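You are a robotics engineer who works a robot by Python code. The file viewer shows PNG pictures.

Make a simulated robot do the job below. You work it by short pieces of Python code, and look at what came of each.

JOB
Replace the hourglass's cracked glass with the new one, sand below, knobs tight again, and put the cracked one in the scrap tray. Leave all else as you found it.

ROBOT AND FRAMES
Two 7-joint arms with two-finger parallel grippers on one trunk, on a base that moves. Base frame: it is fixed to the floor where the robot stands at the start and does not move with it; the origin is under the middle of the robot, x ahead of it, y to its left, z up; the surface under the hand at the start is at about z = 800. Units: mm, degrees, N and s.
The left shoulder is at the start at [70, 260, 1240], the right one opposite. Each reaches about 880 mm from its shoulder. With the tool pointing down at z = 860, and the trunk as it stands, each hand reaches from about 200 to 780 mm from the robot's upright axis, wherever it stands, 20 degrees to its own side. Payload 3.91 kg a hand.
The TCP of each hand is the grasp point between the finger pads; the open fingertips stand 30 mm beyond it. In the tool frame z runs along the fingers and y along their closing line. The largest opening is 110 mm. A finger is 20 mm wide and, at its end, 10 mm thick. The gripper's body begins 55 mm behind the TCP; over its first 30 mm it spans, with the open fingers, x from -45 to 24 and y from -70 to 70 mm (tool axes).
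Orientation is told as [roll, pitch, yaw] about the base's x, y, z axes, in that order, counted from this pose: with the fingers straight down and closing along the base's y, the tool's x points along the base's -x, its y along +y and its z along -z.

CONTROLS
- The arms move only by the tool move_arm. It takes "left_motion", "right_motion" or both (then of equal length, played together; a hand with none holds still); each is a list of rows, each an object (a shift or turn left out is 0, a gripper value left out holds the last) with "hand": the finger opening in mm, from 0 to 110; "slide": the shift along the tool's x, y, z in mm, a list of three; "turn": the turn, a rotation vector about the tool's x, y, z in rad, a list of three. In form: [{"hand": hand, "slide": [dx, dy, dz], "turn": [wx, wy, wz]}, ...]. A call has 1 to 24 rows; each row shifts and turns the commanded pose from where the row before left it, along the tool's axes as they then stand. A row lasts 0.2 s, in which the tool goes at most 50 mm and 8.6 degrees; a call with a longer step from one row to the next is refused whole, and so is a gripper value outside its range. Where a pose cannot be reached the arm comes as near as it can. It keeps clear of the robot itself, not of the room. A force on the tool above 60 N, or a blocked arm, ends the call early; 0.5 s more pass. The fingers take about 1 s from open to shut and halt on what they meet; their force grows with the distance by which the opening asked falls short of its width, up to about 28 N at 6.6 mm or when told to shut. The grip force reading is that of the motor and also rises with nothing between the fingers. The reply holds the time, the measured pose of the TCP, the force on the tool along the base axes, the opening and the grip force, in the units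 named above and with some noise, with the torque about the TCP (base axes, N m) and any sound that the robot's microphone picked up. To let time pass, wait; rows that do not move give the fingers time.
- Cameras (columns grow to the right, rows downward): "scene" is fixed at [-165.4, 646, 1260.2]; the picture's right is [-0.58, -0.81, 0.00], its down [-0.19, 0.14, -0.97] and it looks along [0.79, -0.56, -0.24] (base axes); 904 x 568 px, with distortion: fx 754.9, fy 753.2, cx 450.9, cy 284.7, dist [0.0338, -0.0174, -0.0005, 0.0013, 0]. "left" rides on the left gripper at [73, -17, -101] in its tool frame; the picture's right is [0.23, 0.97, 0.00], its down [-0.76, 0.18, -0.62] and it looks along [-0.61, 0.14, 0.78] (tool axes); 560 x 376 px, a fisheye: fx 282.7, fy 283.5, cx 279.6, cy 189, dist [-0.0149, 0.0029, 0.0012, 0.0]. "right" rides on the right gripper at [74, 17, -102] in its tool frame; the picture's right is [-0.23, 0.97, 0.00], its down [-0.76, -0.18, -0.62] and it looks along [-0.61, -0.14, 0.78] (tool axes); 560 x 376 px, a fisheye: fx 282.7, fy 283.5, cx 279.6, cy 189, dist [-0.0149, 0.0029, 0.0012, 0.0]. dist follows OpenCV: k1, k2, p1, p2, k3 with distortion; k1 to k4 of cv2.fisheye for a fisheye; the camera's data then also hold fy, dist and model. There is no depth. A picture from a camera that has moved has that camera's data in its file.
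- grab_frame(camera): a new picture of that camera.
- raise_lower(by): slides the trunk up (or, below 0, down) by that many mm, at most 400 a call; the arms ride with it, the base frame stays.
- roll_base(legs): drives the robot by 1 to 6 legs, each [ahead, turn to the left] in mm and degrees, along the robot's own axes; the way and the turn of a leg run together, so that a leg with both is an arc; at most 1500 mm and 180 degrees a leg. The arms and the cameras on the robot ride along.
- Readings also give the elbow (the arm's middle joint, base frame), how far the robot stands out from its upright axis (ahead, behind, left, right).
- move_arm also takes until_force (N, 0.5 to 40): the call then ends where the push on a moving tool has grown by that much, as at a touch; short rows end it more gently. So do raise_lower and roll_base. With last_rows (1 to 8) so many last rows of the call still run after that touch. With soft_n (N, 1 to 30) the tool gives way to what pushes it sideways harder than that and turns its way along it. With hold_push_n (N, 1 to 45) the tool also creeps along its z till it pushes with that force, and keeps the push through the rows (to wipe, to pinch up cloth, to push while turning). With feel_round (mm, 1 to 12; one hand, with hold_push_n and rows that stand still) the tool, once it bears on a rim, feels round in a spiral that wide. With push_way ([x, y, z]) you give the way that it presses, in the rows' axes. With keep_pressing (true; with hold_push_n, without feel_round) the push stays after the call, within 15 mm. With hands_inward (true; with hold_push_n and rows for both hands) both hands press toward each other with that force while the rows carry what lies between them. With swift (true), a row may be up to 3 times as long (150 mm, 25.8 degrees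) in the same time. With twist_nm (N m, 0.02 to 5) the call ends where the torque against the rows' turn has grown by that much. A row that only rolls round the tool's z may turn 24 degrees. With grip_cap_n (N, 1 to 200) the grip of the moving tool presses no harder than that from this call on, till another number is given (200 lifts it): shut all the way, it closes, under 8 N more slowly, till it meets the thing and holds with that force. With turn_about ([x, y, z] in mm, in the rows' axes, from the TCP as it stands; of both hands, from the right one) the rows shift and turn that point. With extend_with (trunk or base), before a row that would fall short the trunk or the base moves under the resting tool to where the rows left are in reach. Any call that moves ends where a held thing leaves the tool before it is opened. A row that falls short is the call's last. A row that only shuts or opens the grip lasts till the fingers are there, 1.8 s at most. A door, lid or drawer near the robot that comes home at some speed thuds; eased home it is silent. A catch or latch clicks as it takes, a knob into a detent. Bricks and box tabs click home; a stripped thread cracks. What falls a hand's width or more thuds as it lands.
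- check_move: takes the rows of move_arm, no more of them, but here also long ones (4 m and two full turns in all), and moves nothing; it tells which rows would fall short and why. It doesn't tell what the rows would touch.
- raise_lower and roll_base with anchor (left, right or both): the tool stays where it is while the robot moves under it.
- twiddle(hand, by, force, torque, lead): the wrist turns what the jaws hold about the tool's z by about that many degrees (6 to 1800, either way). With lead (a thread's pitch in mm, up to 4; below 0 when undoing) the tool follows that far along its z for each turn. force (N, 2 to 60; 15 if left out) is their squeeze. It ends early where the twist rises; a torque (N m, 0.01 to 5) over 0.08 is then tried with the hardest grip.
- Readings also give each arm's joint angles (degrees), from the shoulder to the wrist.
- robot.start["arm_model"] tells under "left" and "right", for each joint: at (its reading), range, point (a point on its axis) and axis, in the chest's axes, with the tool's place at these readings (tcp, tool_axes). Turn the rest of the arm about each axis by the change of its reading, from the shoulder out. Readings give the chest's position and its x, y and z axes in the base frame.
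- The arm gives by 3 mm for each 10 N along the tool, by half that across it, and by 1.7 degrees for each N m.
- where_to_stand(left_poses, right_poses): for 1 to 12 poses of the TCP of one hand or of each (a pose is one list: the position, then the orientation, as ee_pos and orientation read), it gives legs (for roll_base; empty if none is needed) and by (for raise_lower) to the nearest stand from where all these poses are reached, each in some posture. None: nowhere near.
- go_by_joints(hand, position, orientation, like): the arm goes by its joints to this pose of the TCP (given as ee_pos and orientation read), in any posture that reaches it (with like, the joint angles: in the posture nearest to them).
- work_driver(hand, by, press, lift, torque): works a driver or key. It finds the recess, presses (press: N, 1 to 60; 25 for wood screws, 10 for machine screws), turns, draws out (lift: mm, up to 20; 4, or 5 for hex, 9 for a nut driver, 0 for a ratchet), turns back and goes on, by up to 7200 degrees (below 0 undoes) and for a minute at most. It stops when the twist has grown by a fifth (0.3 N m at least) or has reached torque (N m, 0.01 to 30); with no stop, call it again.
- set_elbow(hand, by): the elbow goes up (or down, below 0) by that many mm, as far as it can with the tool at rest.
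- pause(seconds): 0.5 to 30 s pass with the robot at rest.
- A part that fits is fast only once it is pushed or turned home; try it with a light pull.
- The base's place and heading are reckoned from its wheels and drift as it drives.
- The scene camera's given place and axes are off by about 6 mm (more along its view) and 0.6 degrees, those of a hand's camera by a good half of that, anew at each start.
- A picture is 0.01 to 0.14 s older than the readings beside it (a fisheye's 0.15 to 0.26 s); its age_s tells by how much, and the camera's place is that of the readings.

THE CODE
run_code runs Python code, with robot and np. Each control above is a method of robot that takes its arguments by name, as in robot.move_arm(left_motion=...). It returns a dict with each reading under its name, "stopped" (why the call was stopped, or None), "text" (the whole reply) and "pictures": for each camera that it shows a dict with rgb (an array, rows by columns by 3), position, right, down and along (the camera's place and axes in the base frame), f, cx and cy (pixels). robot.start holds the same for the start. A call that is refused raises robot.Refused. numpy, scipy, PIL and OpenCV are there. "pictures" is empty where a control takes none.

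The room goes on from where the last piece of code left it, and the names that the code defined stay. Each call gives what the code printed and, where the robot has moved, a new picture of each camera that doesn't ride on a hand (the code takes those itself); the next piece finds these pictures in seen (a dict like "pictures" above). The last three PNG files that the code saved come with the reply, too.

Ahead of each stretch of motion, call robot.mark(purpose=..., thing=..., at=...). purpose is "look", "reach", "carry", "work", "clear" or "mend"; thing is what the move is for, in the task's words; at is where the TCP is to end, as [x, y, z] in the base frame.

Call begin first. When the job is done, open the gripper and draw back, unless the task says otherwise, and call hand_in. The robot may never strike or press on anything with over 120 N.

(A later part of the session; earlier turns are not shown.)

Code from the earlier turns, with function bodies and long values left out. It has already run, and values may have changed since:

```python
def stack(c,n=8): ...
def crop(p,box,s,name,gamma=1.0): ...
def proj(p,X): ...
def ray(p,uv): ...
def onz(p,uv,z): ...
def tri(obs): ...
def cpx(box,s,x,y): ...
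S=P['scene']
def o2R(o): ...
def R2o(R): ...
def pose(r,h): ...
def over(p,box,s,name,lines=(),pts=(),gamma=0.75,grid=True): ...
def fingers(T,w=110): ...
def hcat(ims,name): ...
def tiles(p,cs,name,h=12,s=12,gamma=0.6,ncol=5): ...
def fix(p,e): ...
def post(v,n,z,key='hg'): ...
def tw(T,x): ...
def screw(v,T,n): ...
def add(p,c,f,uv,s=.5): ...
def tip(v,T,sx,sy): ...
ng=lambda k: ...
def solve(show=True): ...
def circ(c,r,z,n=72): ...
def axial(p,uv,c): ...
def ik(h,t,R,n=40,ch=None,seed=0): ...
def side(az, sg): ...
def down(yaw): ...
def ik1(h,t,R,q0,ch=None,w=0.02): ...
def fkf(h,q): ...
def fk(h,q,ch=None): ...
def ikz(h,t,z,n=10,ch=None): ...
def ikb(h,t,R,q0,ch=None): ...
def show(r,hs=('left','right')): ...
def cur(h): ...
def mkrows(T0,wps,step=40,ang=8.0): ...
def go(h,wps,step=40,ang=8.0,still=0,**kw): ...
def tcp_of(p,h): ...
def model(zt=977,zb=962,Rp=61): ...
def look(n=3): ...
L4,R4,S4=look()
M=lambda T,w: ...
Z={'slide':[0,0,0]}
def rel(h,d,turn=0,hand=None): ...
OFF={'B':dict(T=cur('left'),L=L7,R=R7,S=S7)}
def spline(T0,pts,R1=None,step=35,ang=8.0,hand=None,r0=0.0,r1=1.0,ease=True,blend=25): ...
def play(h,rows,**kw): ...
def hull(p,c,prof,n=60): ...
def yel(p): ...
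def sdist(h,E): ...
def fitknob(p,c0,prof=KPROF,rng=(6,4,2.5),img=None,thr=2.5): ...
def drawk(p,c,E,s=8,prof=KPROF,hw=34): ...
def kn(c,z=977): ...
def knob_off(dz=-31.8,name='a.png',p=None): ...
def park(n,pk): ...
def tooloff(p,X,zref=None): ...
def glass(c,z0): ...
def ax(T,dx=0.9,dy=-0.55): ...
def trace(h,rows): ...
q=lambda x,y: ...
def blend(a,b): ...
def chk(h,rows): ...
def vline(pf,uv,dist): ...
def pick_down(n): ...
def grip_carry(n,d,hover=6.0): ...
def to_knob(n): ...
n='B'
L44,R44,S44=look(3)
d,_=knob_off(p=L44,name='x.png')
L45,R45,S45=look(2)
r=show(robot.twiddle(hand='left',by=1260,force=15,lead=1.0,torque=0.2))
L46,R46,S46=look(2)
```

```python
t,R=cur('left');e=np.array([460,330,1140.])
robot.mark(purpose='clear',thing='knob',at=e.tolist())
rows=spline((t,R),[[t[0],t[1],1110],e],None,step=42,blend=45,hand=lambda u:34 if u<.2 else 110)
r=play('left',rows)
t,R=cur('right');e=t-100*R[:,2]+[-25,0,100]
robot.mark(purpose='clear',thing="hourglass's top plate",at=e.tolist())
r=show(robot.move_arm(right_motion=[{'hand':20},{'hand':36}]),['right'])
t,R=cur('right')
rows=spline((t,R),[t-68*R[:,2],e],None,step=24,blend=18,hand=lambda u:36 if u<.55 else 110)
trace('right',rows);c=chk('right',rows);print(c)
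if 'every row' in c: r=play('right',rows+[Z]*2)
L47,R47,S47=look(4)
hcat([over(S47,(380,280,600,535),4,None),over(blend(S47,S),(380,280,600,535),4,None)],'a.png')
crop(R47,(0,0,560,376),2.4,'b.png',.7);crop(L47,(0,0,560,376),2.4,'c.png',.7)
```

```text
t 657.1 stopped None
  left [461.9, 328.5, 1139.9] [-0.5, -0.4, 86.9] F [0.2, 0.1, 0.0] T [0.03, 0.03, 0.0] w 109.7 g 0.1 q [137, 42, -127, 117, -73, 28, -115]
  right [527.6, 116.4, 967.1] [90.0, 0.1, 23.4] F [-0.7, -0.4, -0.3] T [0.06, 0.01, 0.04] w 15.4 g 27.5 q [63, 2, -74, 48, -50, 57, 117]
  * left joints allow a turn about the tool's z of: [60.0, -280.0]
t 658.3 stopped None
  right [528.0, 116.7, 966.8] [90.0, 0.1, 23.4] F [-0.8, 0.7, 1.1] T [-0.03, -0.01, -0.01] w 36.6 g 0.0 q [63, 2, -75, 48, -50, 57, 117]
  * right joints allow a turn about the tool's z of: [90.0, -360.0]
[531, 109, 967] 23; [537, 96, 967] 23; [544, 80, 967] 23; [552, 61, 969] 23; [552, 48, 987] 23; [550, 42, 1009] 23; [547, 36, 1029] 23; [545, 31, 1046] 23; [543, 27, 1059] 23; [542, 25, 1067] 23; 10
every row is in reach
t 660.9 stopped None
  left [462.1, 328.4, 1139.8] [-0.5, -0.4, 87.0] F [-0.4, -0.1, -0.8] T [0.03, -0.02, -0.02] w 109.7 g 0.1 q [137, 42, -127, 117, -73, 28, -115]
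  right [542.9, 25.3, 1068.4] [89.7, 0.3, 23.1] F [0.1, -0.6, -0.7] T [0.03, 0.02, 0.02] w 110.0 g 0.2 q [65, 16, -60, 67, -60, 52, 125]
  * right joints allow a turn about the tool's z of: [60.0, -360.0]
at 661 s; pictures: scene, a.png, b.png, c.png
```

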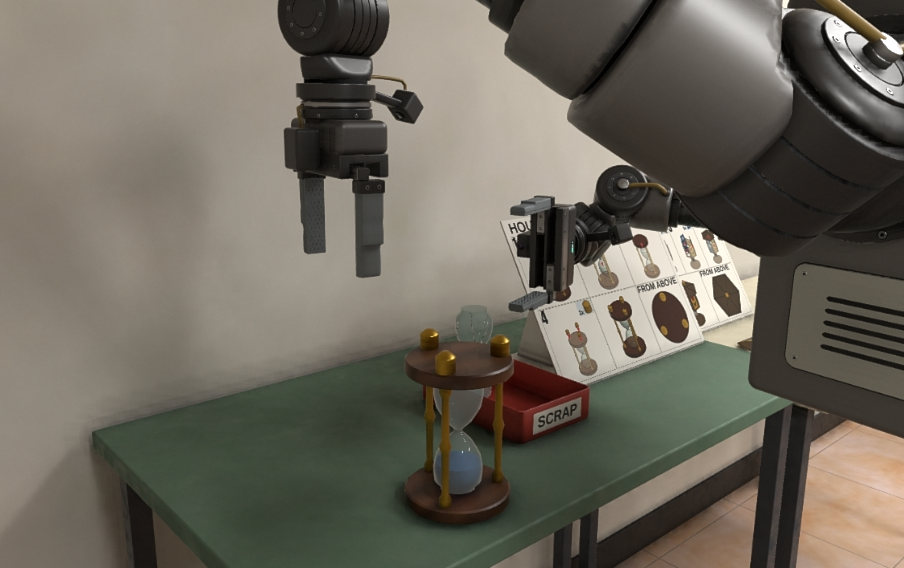

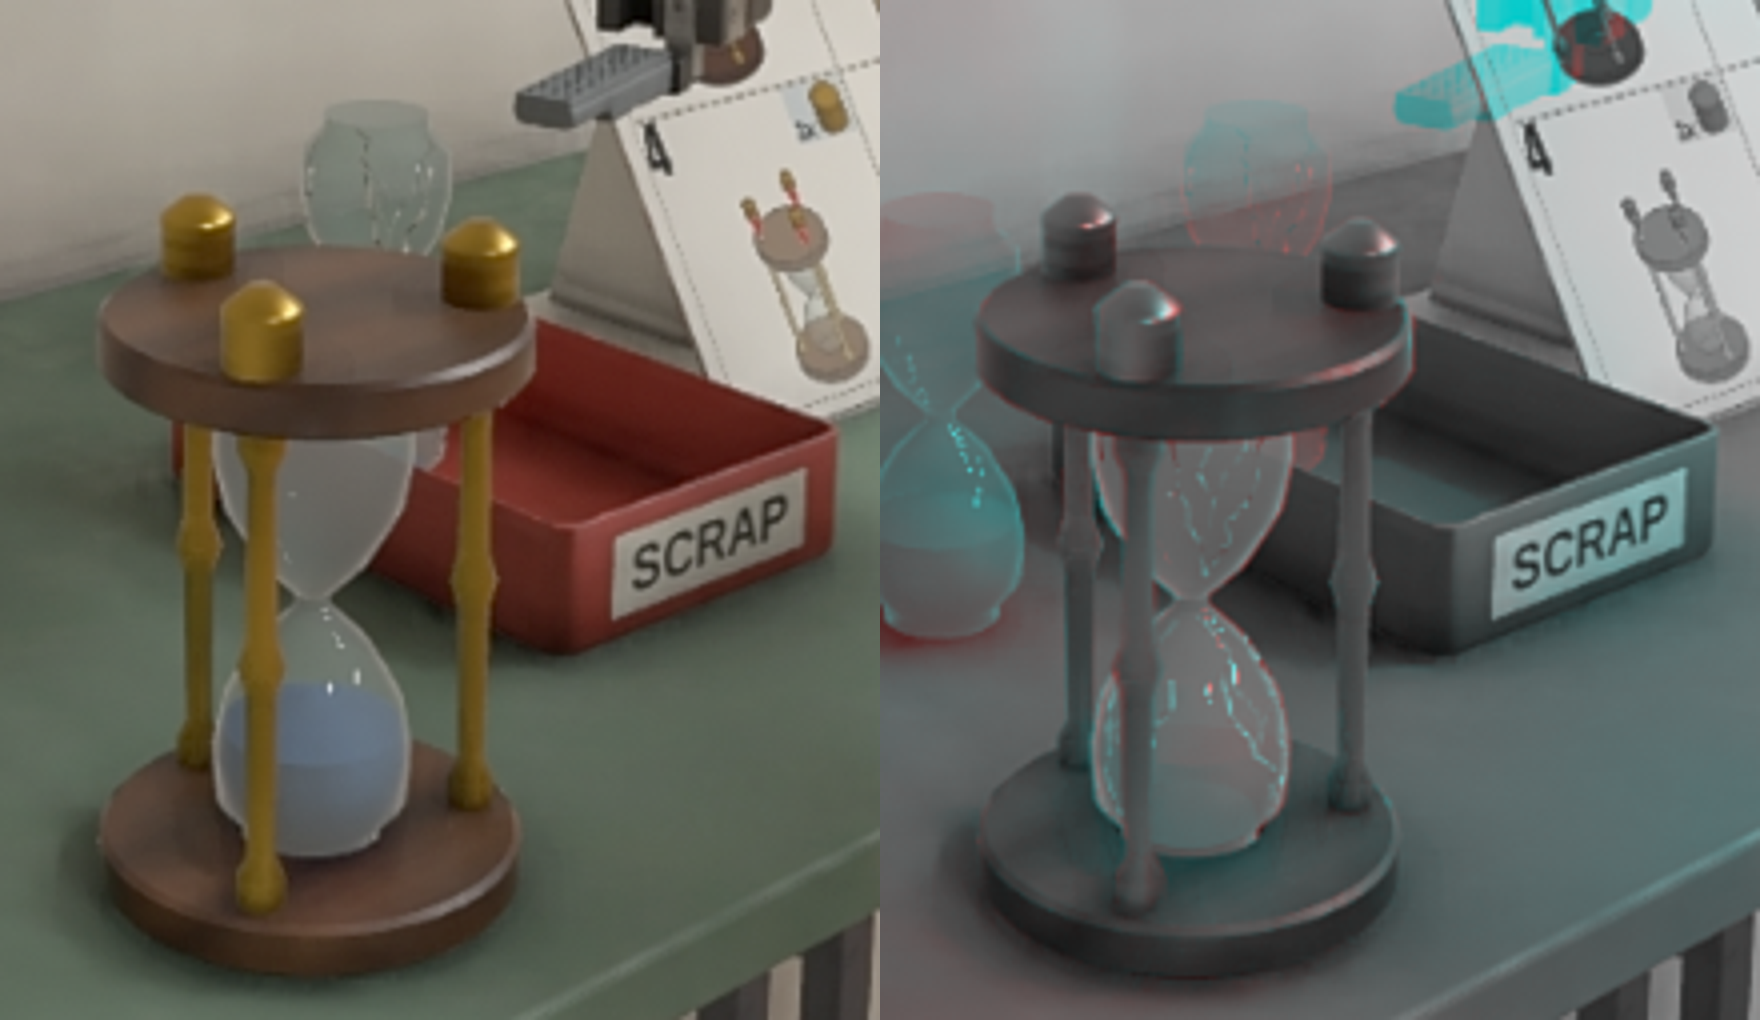

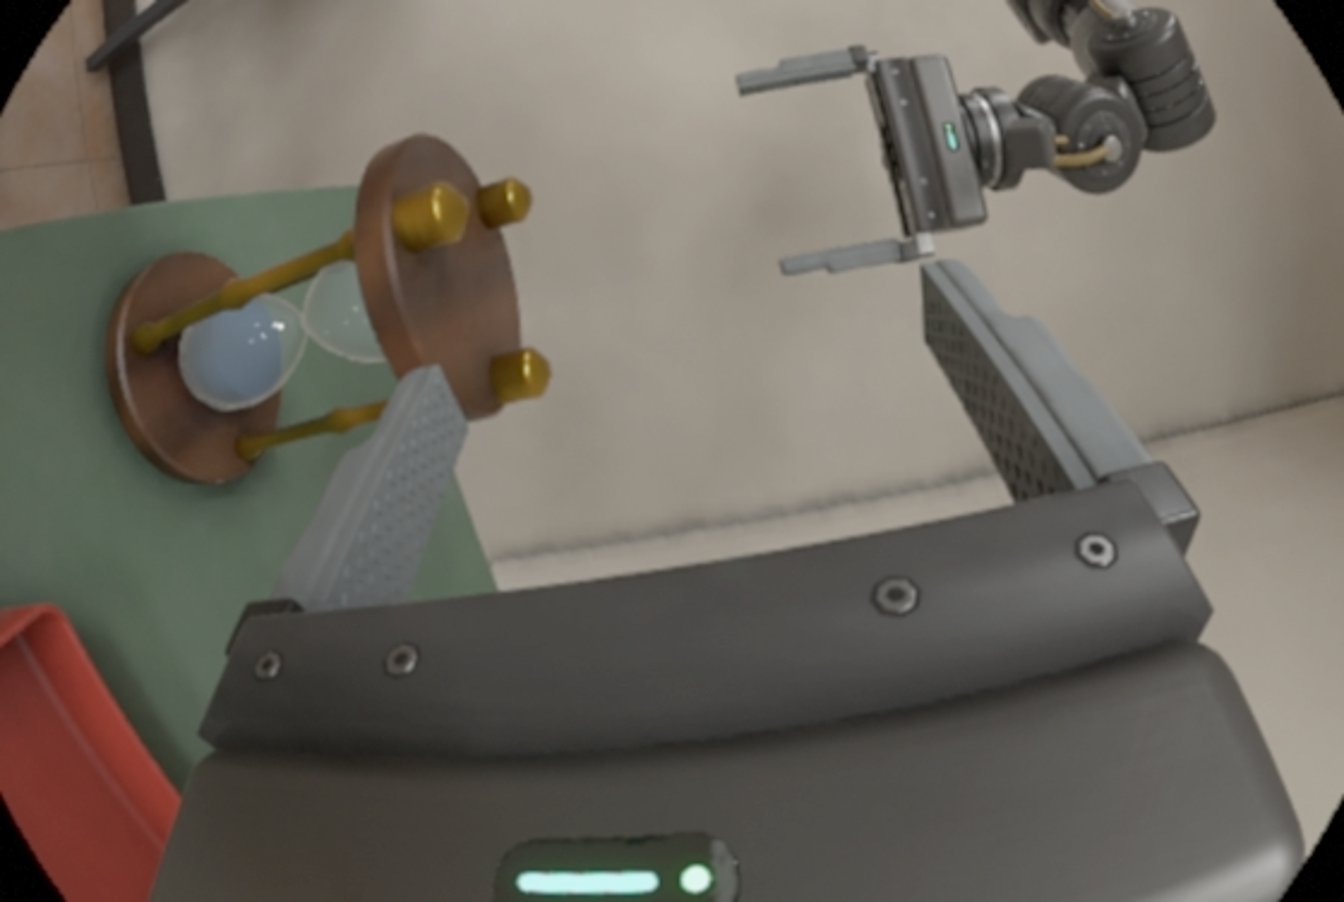

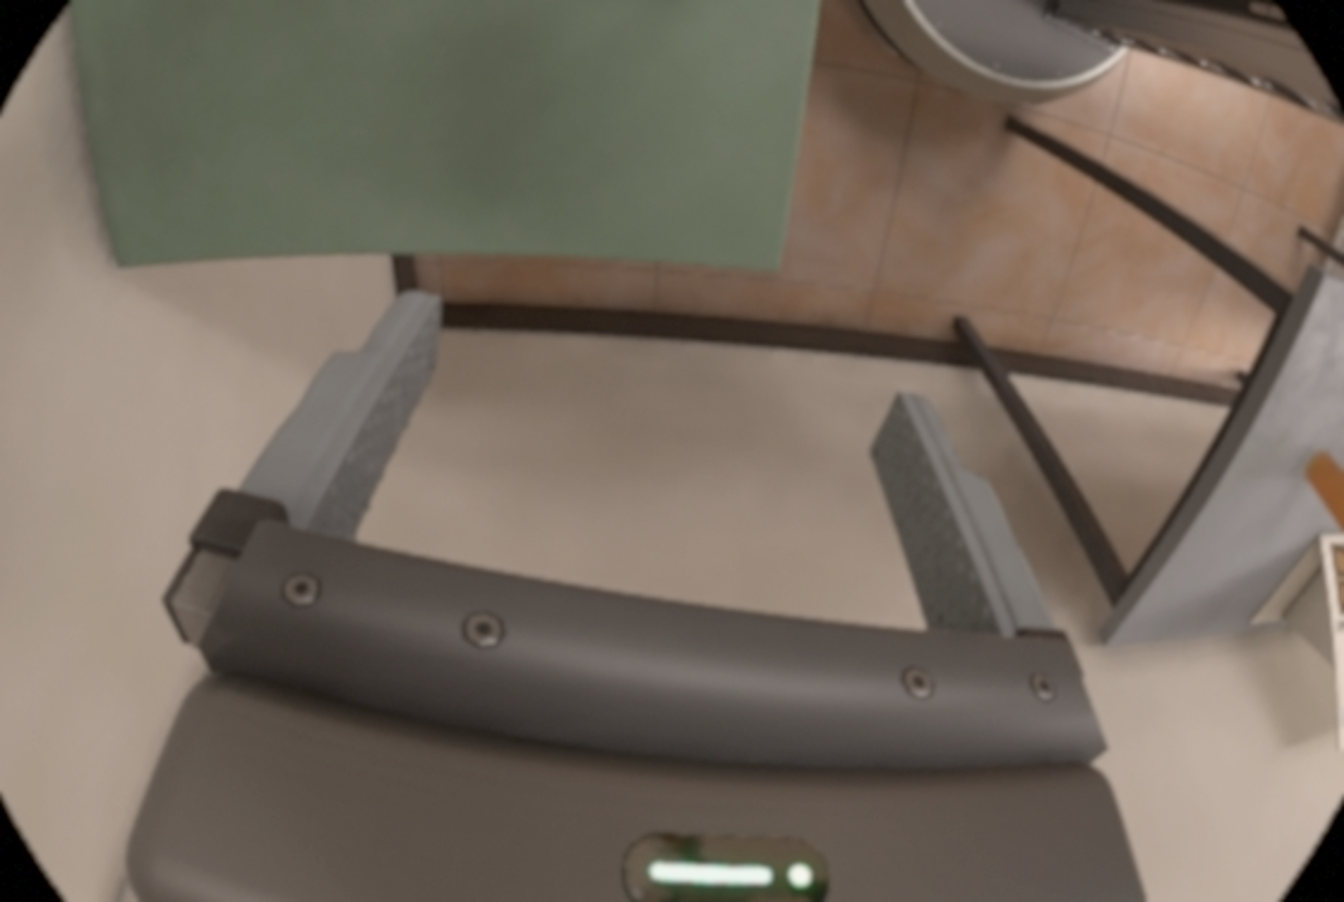

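Request:
hand_in()

```text
Handed in.
```

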